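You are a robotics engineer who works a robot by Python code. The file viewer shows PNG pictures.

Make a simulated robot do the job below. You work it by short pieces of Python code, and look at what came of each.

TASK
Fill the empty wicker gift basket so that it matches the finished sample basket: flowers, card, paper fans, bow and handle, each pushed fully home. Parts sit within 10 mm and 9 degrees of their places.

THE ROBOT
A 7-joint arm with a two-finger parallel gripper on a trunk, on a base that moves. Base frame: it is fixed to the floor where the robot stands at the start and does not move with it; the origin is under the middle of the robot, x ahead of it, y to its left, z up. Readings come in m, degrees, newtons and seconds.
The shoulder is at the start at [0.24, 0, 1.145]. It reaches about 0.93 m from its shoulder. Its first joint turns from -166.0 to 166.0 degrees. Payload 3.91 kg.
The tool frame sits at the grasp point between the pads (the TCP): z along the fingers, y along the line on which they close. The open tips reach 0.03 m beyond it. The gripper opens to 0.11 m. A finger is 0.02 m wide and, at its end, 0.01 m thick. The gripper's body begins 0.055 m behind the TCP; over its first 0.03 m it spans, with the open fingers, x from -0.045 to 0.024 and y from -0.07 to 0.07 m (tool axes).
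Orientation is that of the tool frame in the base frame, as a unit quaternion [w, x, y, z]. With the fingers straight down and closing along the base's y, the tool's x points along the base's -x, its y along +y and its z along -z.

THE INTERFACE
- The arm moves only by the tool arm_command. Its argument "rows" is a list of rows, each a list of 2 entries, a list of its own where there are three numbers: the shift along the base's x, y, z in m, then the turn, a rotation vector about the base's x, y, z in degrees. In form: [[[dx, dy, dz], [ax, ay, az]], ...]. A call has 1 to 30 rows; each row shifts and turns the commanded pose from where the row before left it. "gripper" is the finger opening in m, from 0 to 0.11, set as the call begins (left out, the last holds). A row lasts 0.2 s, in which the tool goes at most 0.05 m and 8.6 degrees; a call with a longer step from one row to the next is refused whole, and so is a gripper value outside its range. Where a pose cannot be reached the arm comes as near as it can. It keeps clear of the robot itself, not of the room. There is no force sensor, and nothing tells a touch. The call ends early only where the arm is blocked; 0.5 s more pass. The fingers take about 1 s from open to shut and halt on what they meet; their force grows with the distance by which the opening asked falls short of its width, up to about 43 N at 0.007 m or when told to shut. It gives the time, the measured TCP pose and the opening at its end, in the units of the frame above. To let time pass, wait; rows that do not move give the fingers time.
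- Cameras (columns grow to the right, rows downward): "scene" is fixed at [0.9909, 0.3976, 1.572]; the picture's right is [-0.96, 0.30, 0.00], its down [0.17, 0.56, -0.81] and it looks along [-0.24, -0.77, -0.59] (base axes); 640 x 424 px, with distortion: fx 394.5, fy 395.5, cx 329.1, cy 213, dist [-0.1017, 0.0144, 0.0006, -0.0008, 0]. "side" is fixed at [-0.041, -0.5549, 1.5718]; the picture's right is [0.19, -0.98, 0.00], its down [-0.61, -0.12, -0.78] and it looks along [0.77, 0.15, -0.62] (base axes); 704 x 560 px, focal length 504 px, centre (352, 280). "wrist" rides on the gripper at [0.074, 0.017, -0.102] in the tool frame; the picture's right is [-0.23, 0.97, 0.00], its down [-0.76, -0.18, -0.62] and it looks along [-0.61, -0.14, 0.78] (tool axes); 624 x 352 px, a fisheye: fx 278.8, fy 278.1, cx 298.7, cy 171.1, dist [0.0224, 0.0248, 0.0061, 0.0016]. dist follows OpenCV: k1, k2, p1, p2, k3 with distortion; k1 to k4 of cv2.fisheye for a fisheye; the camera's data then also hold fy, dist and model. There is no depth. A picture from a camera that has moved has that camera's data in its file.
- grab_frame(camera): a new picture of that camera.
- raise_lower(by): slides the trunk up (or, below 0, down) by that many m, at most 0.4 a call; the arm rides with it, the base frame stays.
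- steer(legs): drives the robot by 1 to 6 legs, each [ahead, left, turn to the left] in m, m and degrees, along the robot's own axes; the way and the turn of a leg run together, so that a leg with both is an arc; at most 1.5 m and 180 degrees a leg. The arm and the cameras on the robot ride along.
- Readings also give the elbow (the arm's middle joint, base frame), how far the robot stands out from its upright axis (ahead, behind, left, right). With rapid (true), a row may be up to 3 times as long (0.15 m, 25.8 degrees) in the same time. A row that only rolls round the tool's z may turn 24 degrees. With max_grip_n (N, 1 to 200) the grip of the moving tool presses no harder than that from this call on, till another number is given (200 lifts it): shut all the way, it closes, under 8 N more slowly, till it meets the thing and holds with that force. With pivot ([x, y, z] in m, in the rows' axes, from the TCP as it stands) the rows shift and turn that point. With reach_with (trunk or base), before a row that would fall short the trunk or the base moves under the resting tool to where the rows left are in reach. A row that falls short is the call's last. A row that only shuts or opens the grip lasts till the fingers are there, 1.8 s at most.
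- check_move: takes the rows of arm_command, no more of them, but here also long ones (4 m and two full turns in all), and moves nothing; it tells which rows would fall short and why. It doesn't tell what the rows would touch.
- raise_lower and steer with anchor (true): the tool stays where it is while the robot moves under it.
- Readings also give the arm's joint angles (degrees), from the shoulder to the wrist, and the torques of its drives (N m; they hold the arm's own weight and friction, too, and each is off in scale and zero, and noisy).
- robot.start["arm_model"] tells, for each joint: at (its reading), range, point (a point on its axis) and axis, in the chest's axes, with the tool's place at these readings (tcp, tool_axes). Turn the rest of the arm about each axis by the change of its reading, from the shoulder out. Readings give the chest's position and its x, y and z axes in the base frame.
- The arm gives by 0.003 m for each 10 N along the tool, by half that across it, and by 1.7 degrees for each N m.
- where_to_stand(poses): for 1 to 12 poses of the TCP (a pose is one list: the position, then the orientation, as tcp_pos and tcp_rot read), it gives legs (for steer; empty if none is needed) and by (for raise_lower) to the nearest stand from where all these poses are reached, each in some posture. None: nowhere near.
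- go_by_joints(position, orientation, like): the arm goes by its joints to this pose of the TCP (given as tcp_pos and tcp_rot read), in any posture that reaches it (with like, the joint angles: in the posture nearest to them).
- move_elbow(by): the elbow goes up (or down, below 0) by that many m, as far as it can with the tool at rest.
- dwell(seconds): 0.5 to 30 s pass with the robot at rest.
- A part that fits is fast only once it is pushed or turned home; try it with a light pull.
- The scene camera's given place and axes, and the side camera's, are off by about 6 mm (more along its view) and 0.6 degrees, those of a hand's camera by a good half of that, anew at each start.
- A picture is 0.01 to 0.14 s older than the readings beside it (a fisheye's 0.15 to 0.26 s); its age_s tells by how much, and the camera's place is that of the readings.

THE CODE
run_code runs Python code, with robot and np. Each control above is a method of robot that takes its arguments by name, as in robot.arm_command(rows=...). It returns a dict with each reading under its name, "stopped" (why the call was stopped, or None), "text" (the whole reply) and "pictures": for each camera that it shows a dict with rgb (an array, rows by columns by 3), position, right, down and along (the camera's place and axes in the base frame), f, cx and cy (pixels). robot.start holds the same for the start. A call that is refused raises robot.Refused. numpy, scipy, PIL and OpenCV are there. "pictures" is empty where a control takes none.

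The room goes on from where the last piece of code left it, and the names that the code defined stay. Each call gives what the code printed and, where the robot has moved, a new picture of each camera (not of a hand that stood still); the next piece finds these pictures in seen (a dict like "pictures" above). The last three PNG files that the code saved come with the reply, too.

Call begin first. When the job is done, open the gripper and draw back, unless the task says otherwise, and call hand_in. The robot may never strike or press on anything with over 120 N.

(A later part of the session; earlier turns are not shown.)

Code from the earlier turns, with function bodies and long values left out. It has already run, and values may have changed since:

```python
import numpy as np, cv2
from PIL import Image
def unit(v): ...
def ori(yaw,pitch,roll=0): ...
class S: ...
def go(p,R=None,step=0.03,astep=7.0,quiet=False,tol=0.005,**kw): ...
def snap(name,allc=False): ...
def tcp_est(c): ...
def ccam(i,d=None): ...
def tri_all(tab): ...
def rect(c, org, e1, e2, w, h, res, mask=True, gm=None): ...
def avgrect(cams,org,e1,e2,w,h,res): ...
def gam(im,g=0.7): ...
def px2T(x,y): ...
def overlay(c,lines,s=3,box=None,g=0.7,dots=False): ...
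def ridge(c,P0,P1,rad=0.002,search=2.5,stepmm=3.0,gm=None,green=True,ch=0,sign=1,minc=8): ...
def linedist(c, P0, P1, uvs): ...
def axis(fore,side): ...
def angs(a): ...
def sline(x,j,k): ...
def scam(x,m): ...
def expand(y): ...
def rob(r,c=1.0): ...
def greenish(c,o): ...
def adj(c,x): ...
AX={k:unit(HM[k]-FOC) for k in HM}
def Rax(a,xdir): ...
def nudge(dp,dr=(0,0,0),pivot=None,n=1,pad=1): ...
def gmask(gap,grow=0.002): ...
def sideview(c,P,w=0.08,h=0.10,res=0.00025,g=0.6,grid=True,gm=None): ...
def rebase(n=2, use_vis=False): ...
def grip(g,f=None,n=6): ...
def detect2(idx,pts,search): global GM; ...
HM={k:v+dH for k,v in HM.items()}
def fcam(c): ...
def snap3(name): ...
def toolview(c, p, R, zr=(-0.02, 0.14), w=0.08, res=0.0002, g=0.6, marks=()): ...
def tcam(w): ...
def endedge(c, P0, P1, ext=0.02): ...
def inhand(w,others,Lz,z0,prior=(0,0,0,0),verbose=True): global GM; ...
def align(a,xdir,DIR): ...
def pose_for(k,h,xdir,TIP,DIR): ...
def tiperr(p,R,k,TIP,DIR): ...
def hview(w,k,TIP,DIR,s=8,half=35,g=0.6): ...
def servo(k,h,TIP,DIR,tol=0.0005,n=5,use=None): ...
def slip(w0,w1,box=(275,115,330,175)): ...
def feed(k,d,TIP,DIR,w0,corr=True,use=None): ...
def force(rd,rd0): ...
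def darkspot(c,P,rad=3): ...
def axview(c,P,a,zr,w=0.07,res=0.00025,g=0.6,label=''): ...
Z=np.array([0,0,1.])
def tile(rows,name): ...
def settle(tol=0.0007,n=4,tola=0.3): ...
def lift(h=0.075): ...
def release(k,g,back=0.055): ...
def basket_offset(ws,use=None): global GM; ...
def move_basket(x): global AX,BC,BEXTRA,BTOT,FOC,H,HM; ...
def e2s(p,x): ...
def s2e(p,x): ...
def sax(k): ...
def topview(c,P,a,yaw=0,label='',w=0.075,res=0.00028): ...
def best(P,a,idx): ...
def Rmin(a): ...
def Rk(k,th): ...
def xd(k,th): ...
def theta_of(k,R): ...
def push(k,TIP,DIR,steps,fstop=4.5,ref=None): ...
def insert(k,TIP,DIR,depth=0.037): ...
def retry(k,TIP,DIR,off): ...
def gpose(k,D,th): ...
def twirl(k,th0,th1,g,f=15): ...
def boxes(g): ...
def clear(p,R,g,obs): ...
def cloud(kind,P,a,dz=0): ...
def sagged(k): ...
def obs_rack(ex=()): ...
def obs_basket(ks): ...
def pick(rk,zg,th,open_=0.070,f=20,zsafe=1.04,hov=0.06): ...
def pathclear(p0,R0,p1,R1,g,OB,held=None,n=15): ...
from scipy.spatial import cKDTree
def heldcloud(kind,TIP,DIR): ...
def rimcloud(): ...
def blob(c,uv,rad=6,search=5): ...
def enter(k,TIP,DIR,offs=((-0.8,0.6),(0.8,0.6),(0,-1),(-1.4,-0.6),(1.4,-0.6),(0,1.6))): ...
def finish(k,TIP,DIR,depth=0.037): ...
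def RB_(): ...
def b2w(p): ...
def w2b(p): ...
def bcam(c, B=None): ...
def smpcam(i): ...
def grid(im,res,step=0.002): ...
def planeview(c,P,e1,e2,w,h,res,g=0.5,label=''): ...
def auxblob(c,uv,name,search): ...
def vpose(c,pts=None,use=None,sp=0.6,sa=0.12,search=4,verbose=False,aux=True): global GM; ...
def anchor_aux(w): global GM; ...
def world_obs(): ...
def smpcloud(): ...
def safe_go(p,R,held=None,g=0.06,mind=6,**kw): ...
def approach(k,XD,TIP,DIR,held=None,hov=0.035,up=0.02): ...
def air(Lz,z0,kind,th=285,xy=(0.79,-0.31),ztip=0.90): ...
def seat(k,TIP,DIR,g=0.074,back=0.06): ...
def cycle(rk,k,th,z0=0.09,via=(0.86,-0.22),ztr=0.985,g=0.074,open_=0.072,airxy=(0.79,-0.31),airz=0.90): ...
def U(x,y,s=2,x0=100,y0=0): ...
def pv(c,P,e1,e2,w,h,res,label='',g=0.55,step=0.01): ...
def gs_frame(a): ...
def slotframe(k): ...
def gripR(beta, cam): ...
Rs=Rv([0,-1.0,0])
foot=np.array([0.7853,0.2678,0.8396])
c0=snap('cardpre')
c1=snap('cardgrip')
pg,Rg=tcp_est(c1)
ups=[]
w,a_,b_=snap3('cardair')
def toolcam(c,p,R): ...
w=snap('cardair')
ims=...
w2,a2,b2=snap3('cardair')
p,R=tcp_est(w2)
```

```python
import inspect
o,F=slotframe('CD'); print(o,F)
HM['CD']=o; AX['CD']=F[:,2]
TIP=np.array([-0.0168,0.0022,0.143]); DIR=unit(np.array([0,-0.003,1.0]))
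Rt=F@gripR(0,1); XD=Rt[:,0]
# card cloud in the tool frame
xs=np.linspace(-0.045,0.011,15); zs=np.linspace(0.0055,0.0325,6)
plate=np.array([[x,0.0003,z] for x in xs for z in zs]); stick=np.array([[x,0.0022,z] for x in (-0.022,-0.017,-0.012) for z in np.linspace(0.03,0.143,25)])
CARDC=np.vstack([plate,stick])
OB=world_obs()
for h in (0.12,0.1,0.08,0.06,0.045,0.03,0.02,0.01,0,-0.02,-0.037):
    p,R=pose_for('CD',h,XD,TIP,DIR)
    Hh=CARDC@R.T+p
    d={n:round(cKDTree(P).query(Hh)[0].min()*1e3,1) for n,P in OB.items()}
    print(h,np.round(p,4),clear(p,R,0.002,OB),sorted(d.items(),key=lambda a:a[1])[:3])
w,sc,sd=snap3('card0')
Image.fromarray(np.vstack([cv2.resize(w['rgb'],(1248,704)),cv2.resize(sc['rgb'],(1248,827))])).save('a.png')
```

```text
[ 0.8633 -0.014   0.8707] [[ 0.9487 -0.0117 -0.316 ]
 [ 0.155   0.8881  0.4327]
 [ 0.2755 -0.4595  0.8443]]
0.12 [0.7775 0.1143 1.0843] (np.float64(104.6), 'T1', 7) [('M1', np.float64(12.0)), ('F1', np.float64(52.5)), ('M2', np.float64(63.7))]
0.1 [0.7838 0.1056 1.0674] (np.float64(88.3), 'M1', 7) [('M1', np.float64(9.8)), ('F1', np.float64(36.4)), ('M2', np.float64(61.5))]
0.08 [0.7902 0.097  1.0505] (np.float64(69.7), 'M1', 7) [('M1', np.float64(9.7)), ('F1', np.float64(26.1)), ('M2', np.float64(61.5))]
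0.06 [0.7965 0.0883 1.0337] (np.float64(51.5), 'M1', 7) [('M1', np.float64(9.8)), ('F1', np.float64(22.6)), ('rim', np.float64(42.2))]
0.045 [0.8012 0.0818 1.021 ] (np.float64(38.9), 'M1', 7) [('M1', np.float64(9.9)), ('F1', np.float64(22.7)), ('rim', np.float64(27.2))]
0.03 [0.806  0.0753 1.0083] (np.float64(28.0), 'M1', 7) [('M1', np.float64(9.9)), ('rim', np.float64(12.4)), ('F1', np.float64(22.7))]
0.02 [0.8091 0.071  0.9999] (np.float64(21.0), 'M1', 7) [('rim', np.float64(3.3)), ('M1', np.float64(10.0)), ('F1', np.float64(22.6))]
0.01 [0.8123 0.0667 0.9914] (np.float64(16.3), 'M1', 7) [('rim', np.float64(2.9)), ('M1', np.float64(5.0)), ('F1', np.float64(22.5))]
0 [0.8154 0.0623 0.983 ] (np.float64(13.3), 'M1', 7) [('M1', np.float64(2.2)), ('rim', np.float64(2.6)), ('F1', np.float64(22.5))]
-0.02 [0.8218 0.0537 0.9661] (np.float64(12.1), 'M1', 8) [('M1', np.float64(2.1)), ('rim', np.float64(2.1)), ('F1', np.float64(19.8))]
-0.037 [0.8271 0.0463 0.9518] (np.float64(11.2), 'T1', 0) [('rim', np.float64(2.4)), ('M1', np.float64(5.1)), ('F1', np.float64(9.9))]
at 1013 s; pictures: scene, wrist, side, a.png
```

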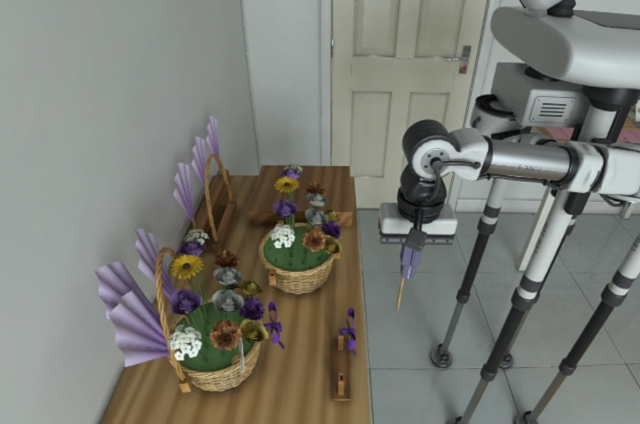

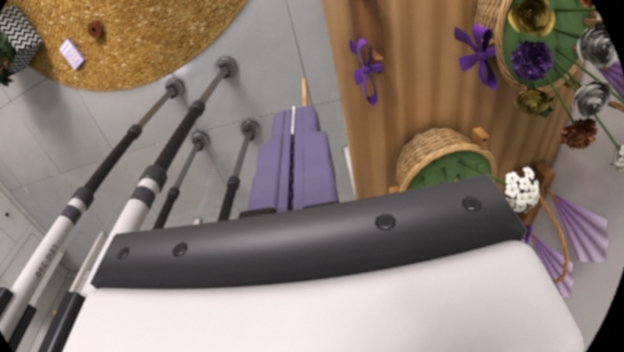

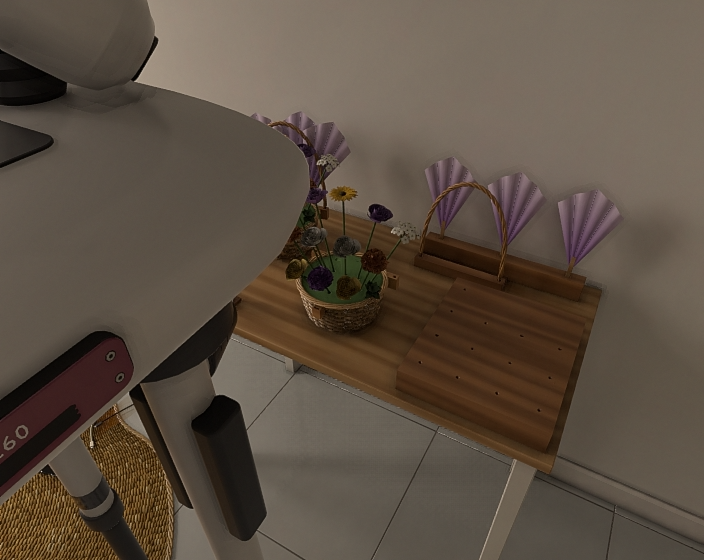

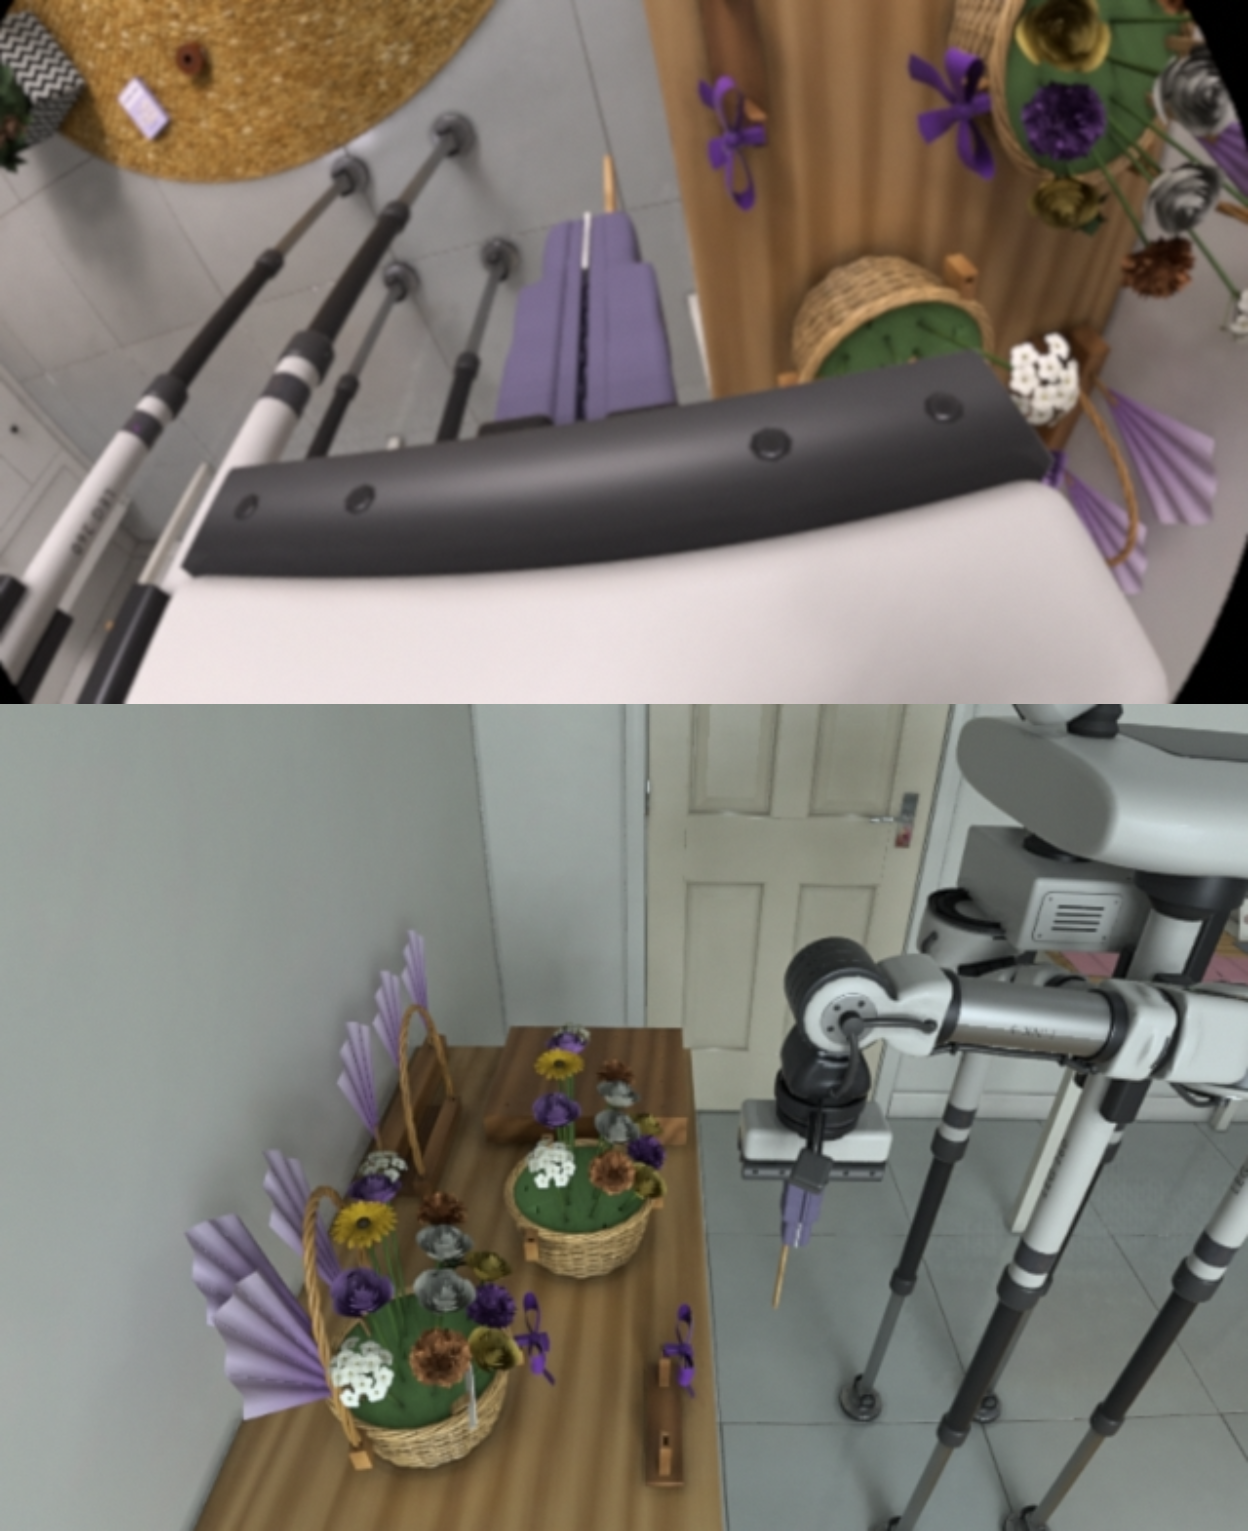

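```python
p,R=pose_for('CD',0.045,XD,TIP,DIR)
pA=p+np.array([-0.04,0.03,0.05])
safe_go(pA,R,CARDC,0.002,mind=8)
safe_go(p,R,CARDC,0.002,mind=8,step=0.015)
settle()
w,sc,sd=snap3('cardhov'); print(w['rd']['joint angles'])
pv_,Rv_=vpose(w,verbose=True)
cam=ccam(w)
o,F=slotframe('CD')
slot=np.array([o+F[:,0]*a+F[:,1]*b for a,b in ((-.0017,-.0053),(-.0017,.0053),(.0017,.0053),(.0017,-.0053))])
tipw=pv_+Rv_@TIP
im1=overlay(cam,[slot,[tipw]],s=4,box=(170,0,450,200))
im2=overlay(sc,[slot,[tipw]],s=6,box=(250,170,380,310))
tile([[im1],[im2]],'a.png')
```

```text
settled [ 0.3  0.4 -0.2] [-0.16  0.21  0.03] 3
[-101.2, 91.7, 82.6, 113.1, 63.1, 72.2, -104.5]
marks ['SL'] corr [-0.14 -0.61  0.41 -0.08 -0.03 -0.07] rms 0.86
at 1021 s; pictures: scene, wrist, side, a.png
```

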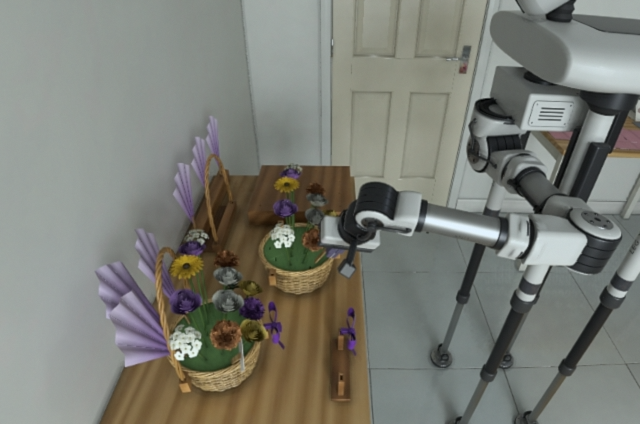

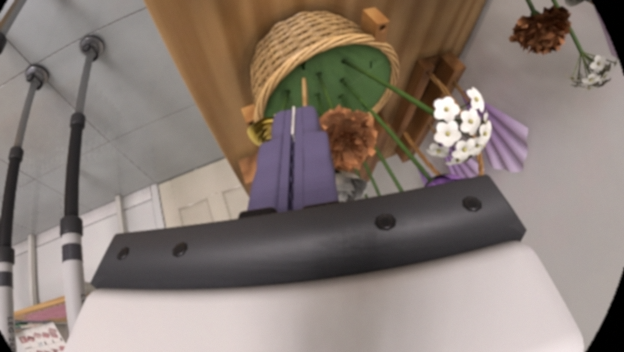

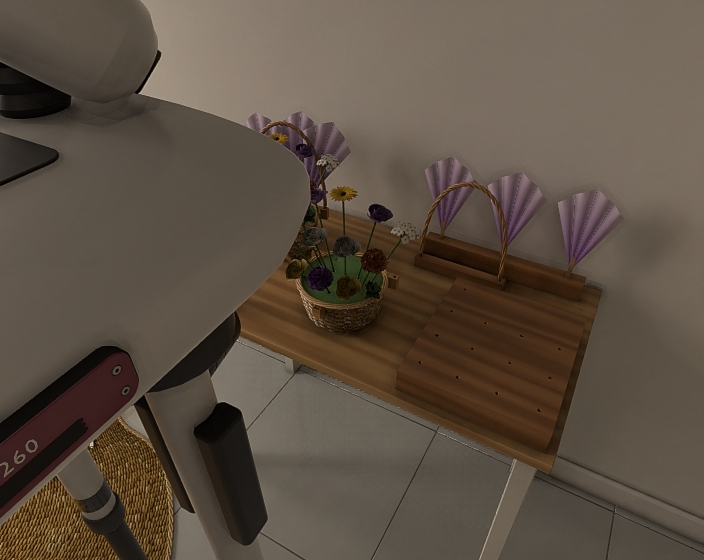

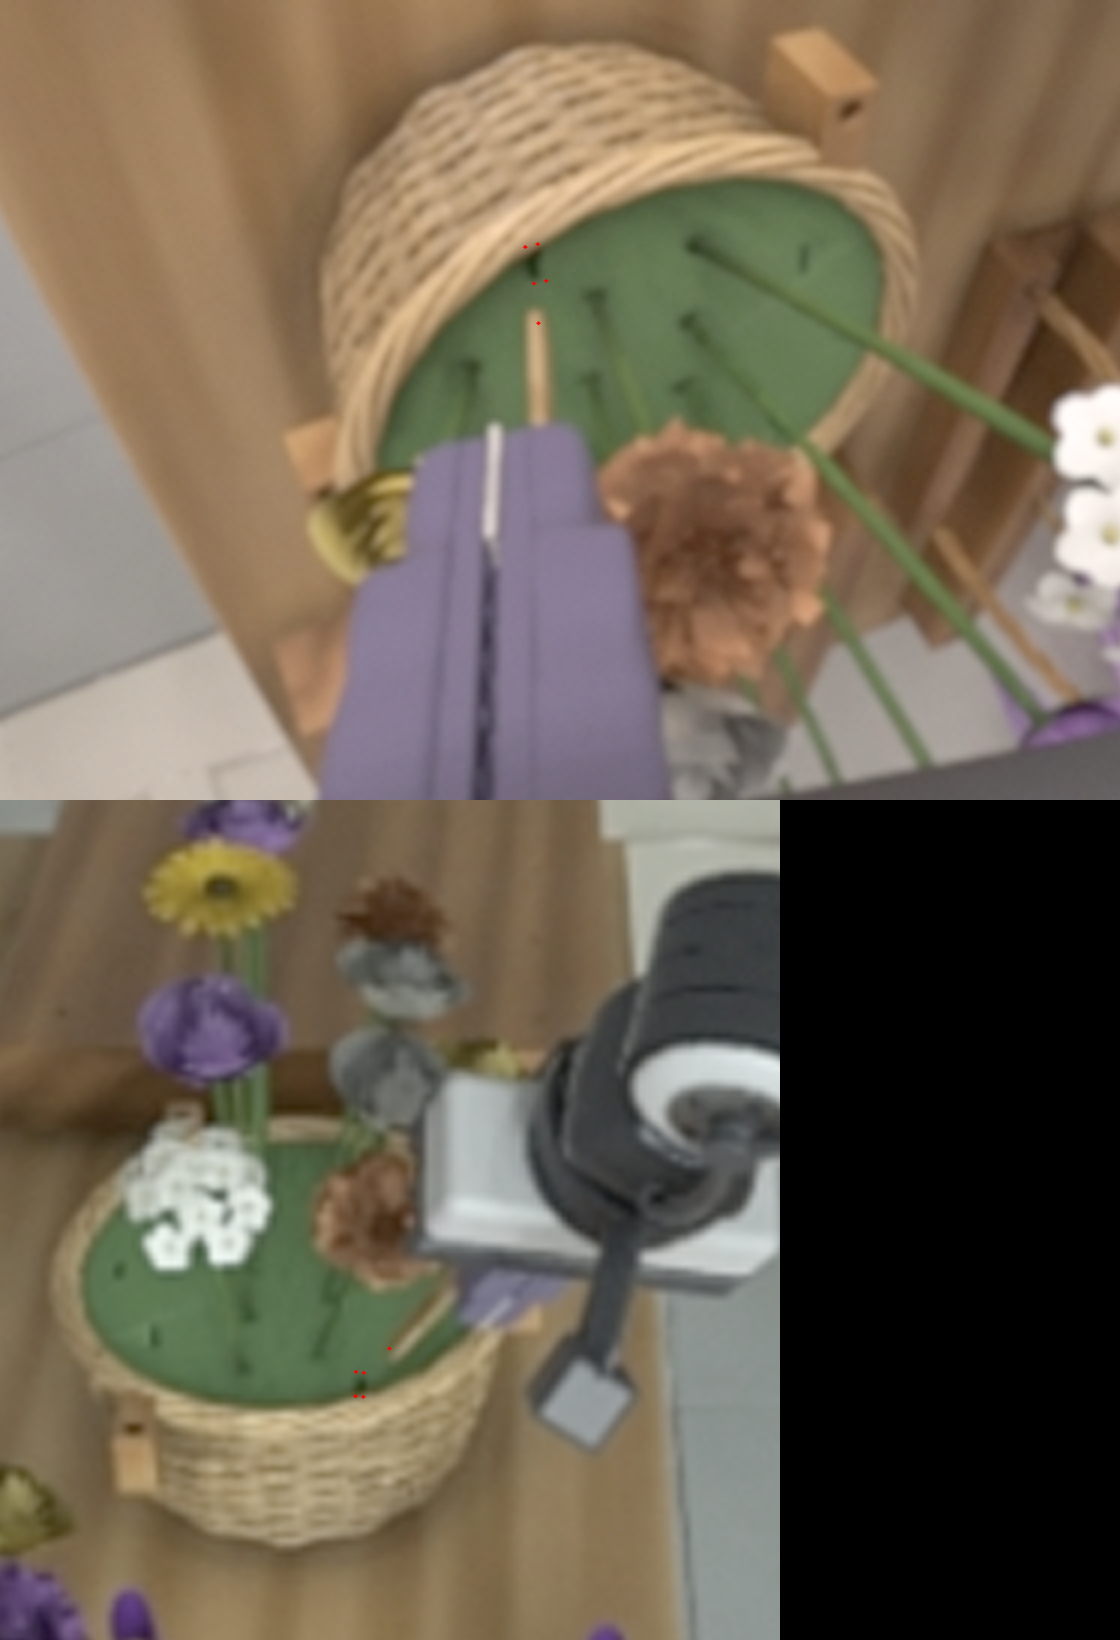

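```python
def slotpts(k,a=0.0017,b=0.0053):
    o,F=slotframe(k); return np.array([o+F[:,0]*x+F[:,1]*y for x,y in ((-a,-b),(-a,b),(a,b),(a,-b))])
def tippts(p,R,TIP,hw=0.005): return np.array([p+R@(TIP+[d,0,0]) for d in (-hw,0,hw)])
wprev=w
p,R=pose_for('CD',0.014,XD,TIP,DIR)
go(p,R,step=0.008,quiet=True); settle()
w,sc,sd=snap3('cardhov2'); print(slip(wprev,w,(295,80,312,135)))
pv_,Rv_=vpose(w,verbose=True); print(tiperr(pv_,Rv_,'CD',TIP,DIR))
cam=ccam(w)
im1=overlay(cam,[slotpts('CD'),tippts(pv_,Rv_,TIP)],s=8,box=(260,30,380,140))
im2=overlay(sc,[slotpts('CD'),tippts(pv_,Rv_,TIP)],s=12,box=(285,235,345,285))
tile([[im1],[im2]],'a.png')
```

```text
settled [ 0.2  0.5 -0.4] [ 0.14 -0.02 -0.14] 3
(array([0. , 0.5]), 0.9729861617088318)
marks ['SL'] corr [-0.12 -0.49  0.33 -0.05 -0.02 -0.05] rms 0.57
(np.float64(0.013869046473748606), array([-0.    ,  0.0001, -0.0001]), array([-0.0251, -0.0503,  0.0164]))
at 1027 s; pictures: scene, wrist, side, a.png
```

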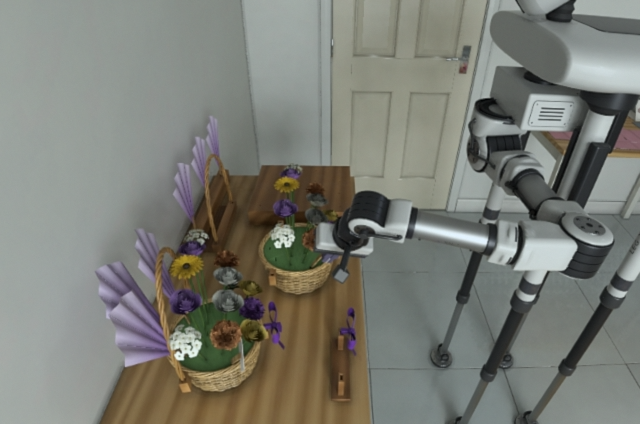

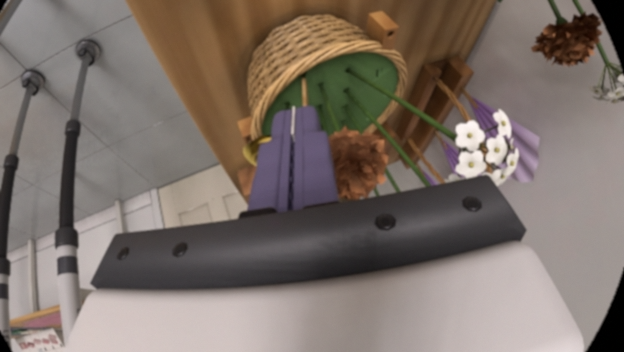

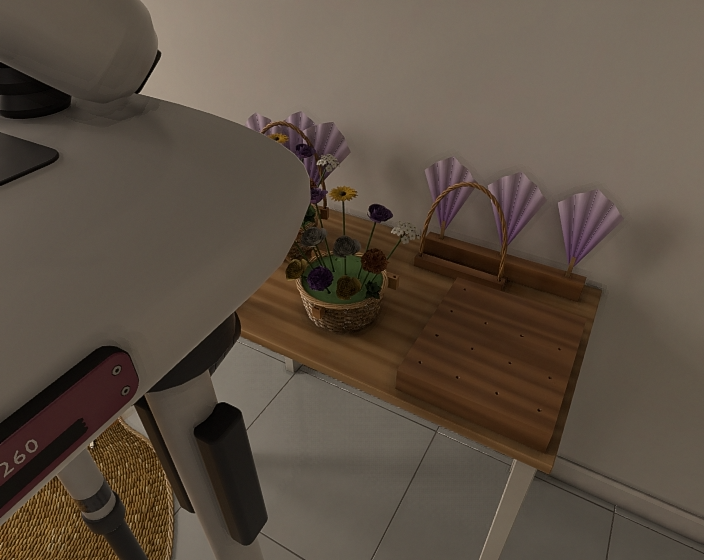

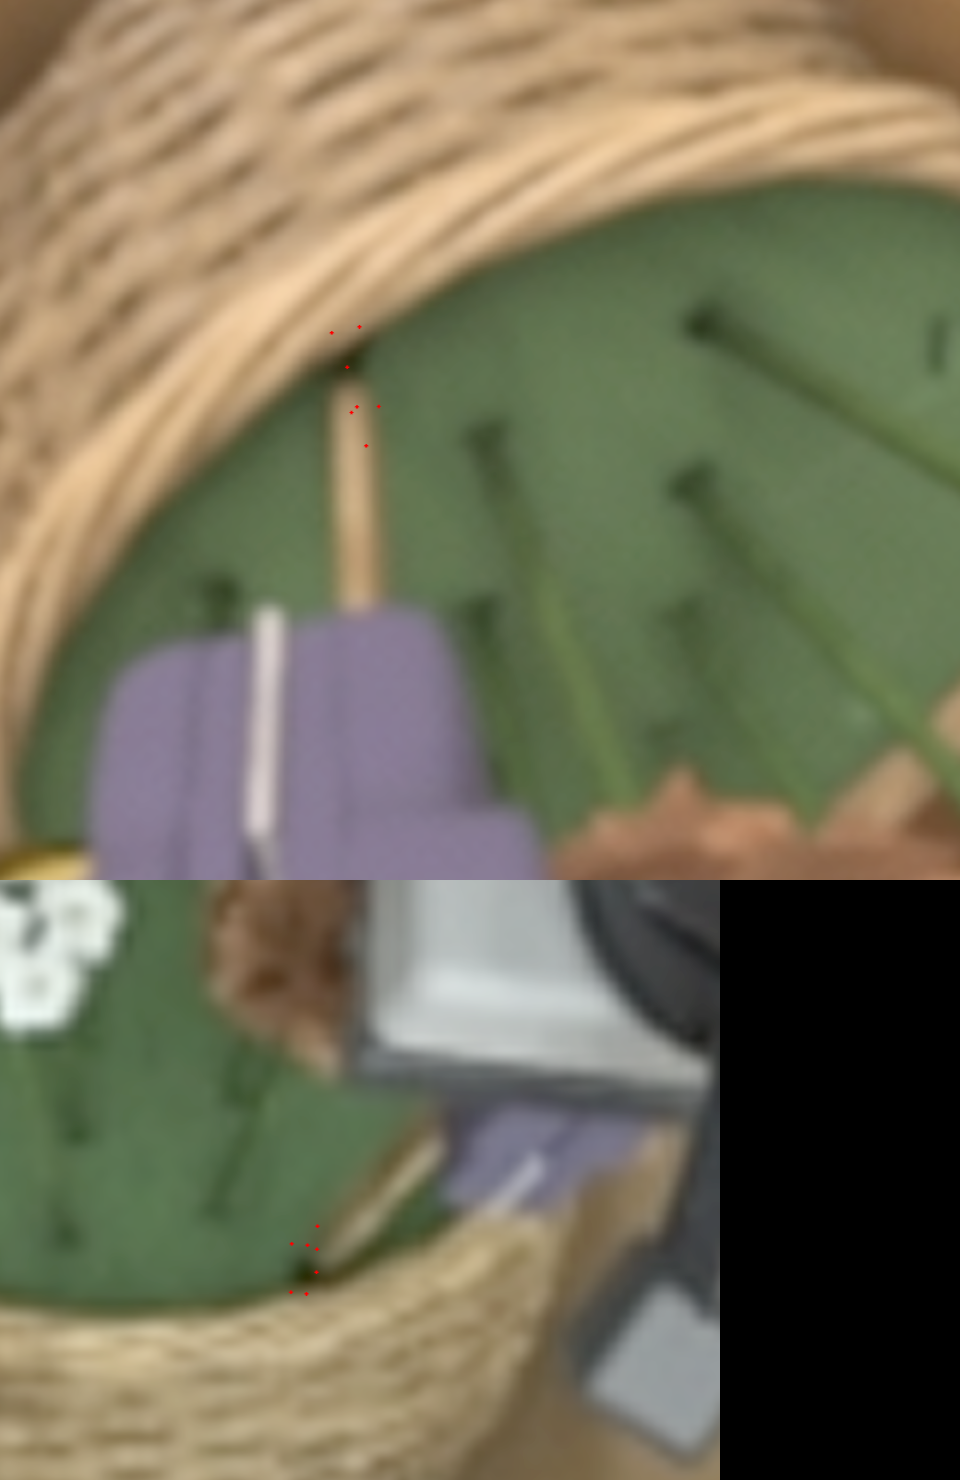

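```python
k='CD'
w,hh,lat=servo(k,0.006,TIP,DIR,n=5)
S.hc=hh; S.lat=np.zeros(3); S.w0=w; S.wprev=w
w,hh,ok=push(k,TIP,DIR,(0.004,0.003,0.003,0.003,0.003),fstop=3.5); print(ok)
w,sc,sd=snap3('cardin'); pv_,Rv_=vpose(w); cam=ccam(w)
im1=overlay(cam,[slotpts('CD'),tippts(pv_,Rv_,TIP)],s=8,box=(260,30,380,140))
im2=overlay(sc,[slotpts('CD'),tippts(pv_,Rv_,TIP)],s=12,box=(285,235,345,285))
tile([[im1],[im2]],'a.png')
```

```text
h 13.9 lat [ 0.16 -0.04] ang [-0.05 -0.03] nh 1
 h 5.6 lat [-0.44 -0.6 ] ang [-0.07  0.02] nh 1
 h 5.7 lat [-0.35 -0.57] ang [-0.07  0.01] nh 1
 h 6.3 lat [ 0.14 -0.19] ang [-0.05  0.01] nh 1
  cmd 2.3 h 2.5 dF -1.4 [-1.1 -0.7] lat [ 0.1 -0.4] slip [0. 0.] nh 1
  cmd -0.7 h -0.6 dF 1.5 [ 1.  -0.1] lat [1.1 0.1] slip [0. 0.] nh 1
  cmd -3.7 h -4.8 dF -1.1 [-0.4  0.8] lat [ 0.3 -0.6] slip [0. 0.] nh 1
  cmd -6.7 h -7.7 dF -0.9 [-0.4 -0.7] lat [ 0.3 -0.4] slip [0. 0.] nh 1
  cmd -9.7 h -10.2 dF 0.7 [-0.4  1. ] lat [ 0.4 -0.1] slip [0. 0.] nh 1
True
at 1036 s; pictures: scene, wrist, side, a.png
```

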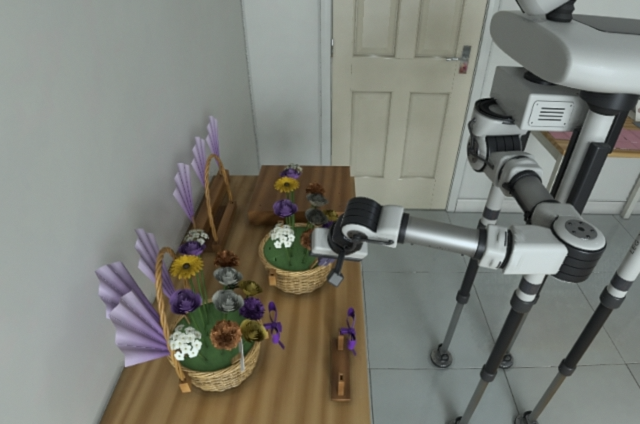

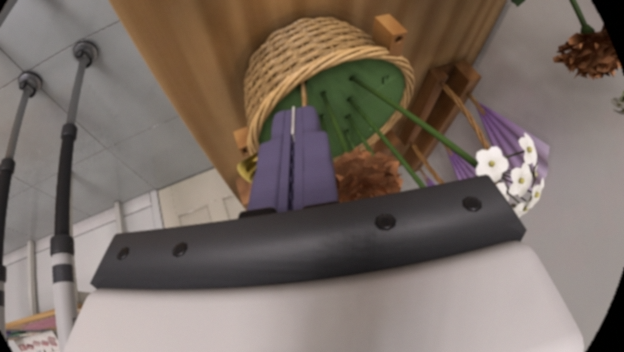

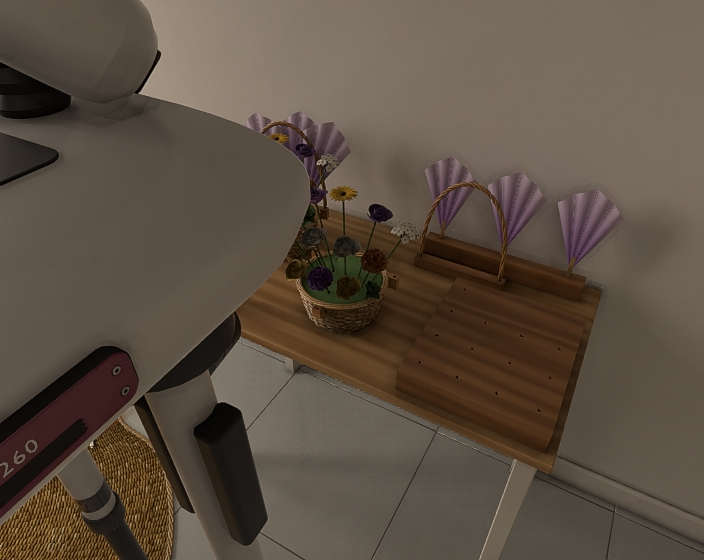

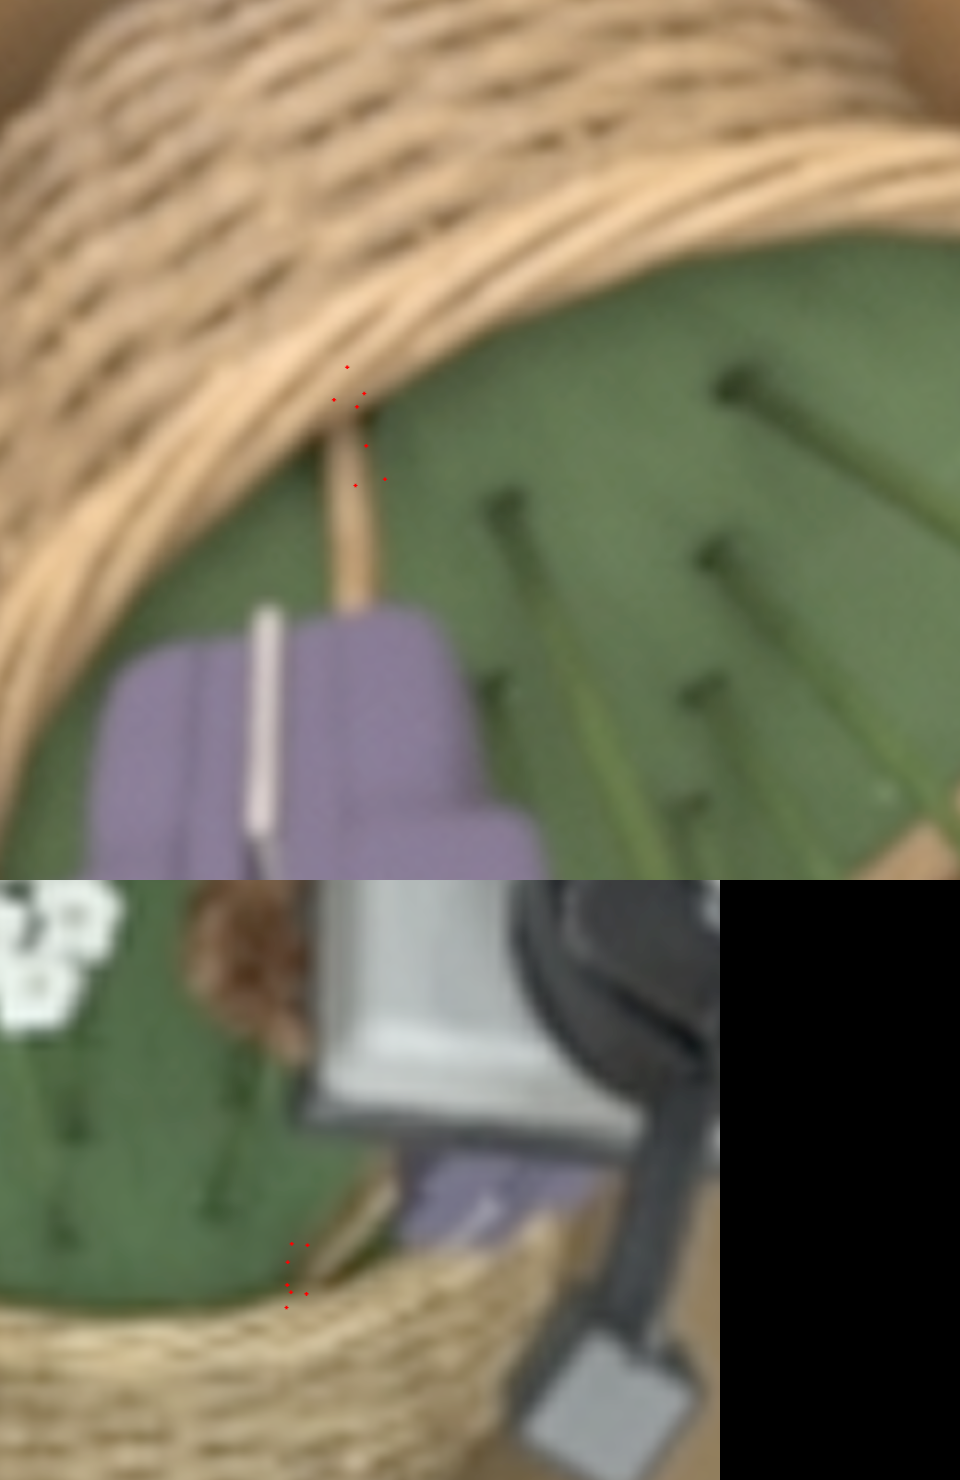

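```python
T2=TIP+np.array([0,0.0005,0])
w,hh,ok=push(k,T2,DIR,(0.007,0.007,0.007),fstop=3.8); print(ok)
if ok:
    ref=w
    w,hh,ok=push(k,T2,DIR,(0.003,0.002,0.002,0.002,0.0015,0.0015),fstop=3.8,ref=ref); print(ok,hh)
w,sc,sd=snap3('cardin2'); pv_,Rv_=vpose(w); cam=ccam(w)
im1=overlay(cam,[slotpts('CD')],s=6,box=(230,30,410,200))
im2=overlay(sc,[slotpts('CD')],s=8,box=(260,205,365,295))
tile([[im1],[im2]],'a.png')
```

```text
cmd -16.7 h -17.9 dF -0.2 [ 0.2 -0.4] lat [0.  0.1] slip [0. 0.] nh 1
  cmd -23.7 h -25.3 dF -0.3 [-0.7  0.2] lat [-0.2  0.2] slip [0. 0.] nh 1
  cmd -30.7 h -31.7 dF 0.9 [0.5 1.3] lat [-0.3  0.6] slip [0. 0.] nh 1
True
  cmd -33.7 h -34.3 dF -0.5 [ 0.3 -2. ] lat [0.2 0.1] slip [0. 0.] nh 1
  cmd -35.7 h -36.4 dF -0.4 [-1.1 -2.1] lat [0.1 0.3] slip [0. 0.] nh 1
  cmd -37.7 h -37.4 dF 0.4 [ 0.4 -1.5] lat [0.4 0.4] slip [0. 0.] nh 1
  cmd -39.7 h -37.5 dF 5.8 [0.4 0.2] lat [0.4 0.5] slip [0. 0.] nh 1
False -0.03750055287895847
at 1046 s; pictures: scene, wrist, side, a.png
```

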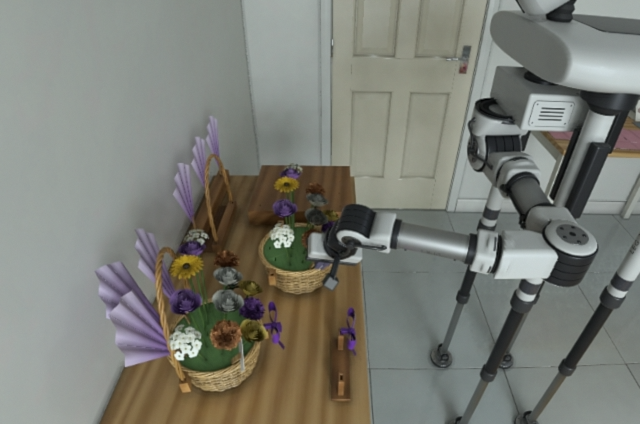

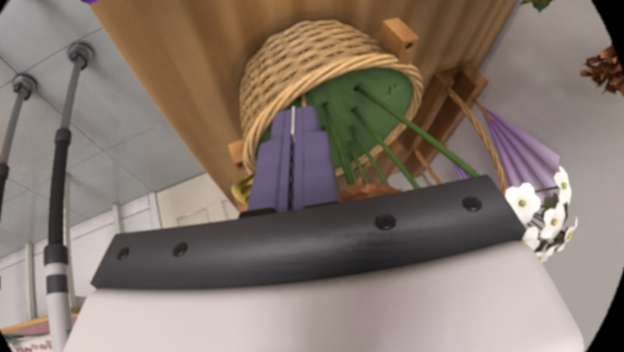

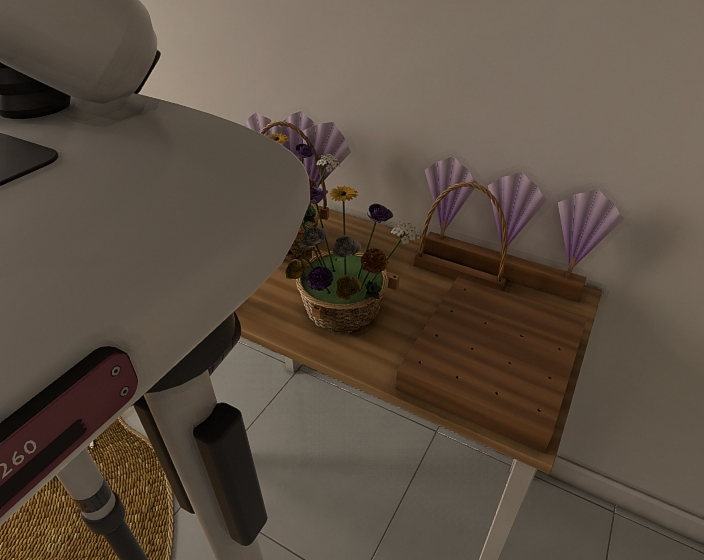

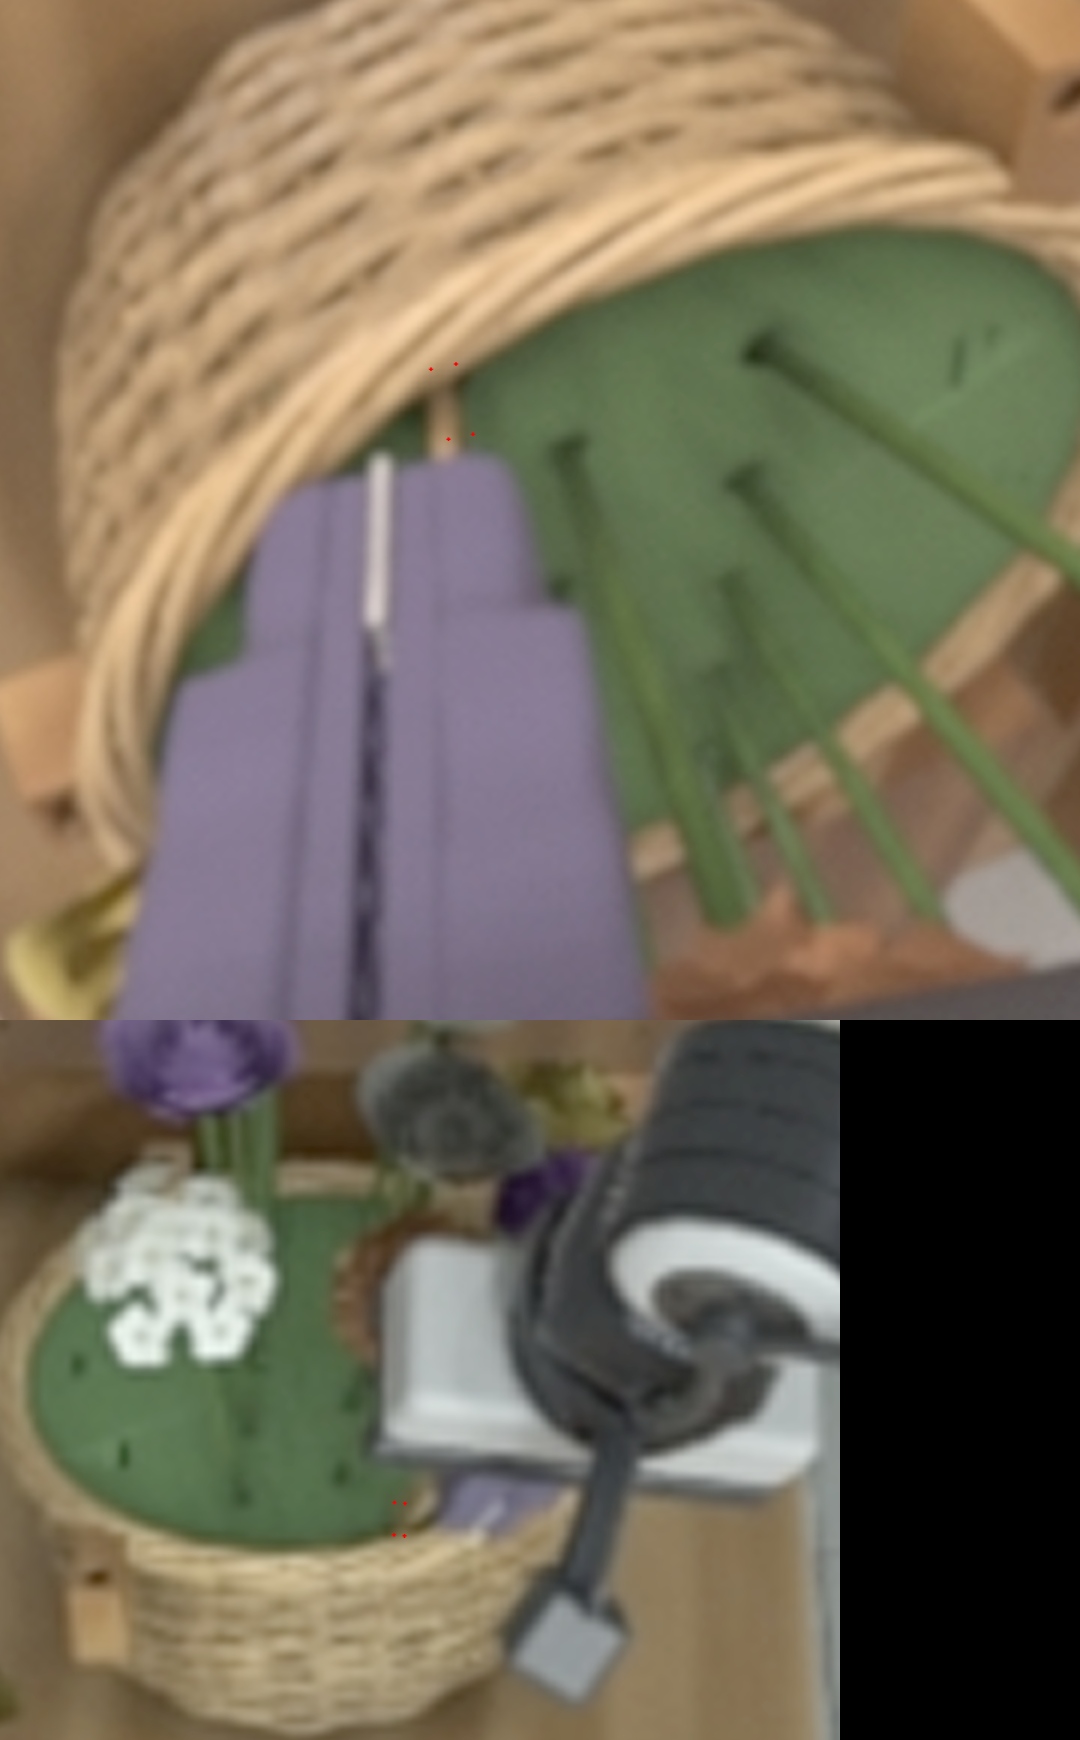

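```python
nudge(AX[k]*0.001)
grip(0.010,n=5); wr=snap('rel')
S.p,S.R=tcp_est(wr)
go(S.p+AX[k]*0.05,step=0.01,quiet=True,tol=0.007)
wa=snap('after')
go(S.p+AX[k]*0.06,step=0.02,quiet=True,tol=0.007)
wb,sc,sd=snap3('after2')
tile([[gam(cv2.resize(q['rgb'][0:220,170:430],None,fx=2,fy=2,interpolation=cv2.INTER_CUBIC)) for q in (wr,wa,wb)],[overlay(sc,[],s=5,box=(150,160,380,400))]],'a.png')
```

```text
gap 0.01 tcp [ 1.8  0.7 -0.2]
at 1052 s; pictures: scene, wrist, side, a.png
```

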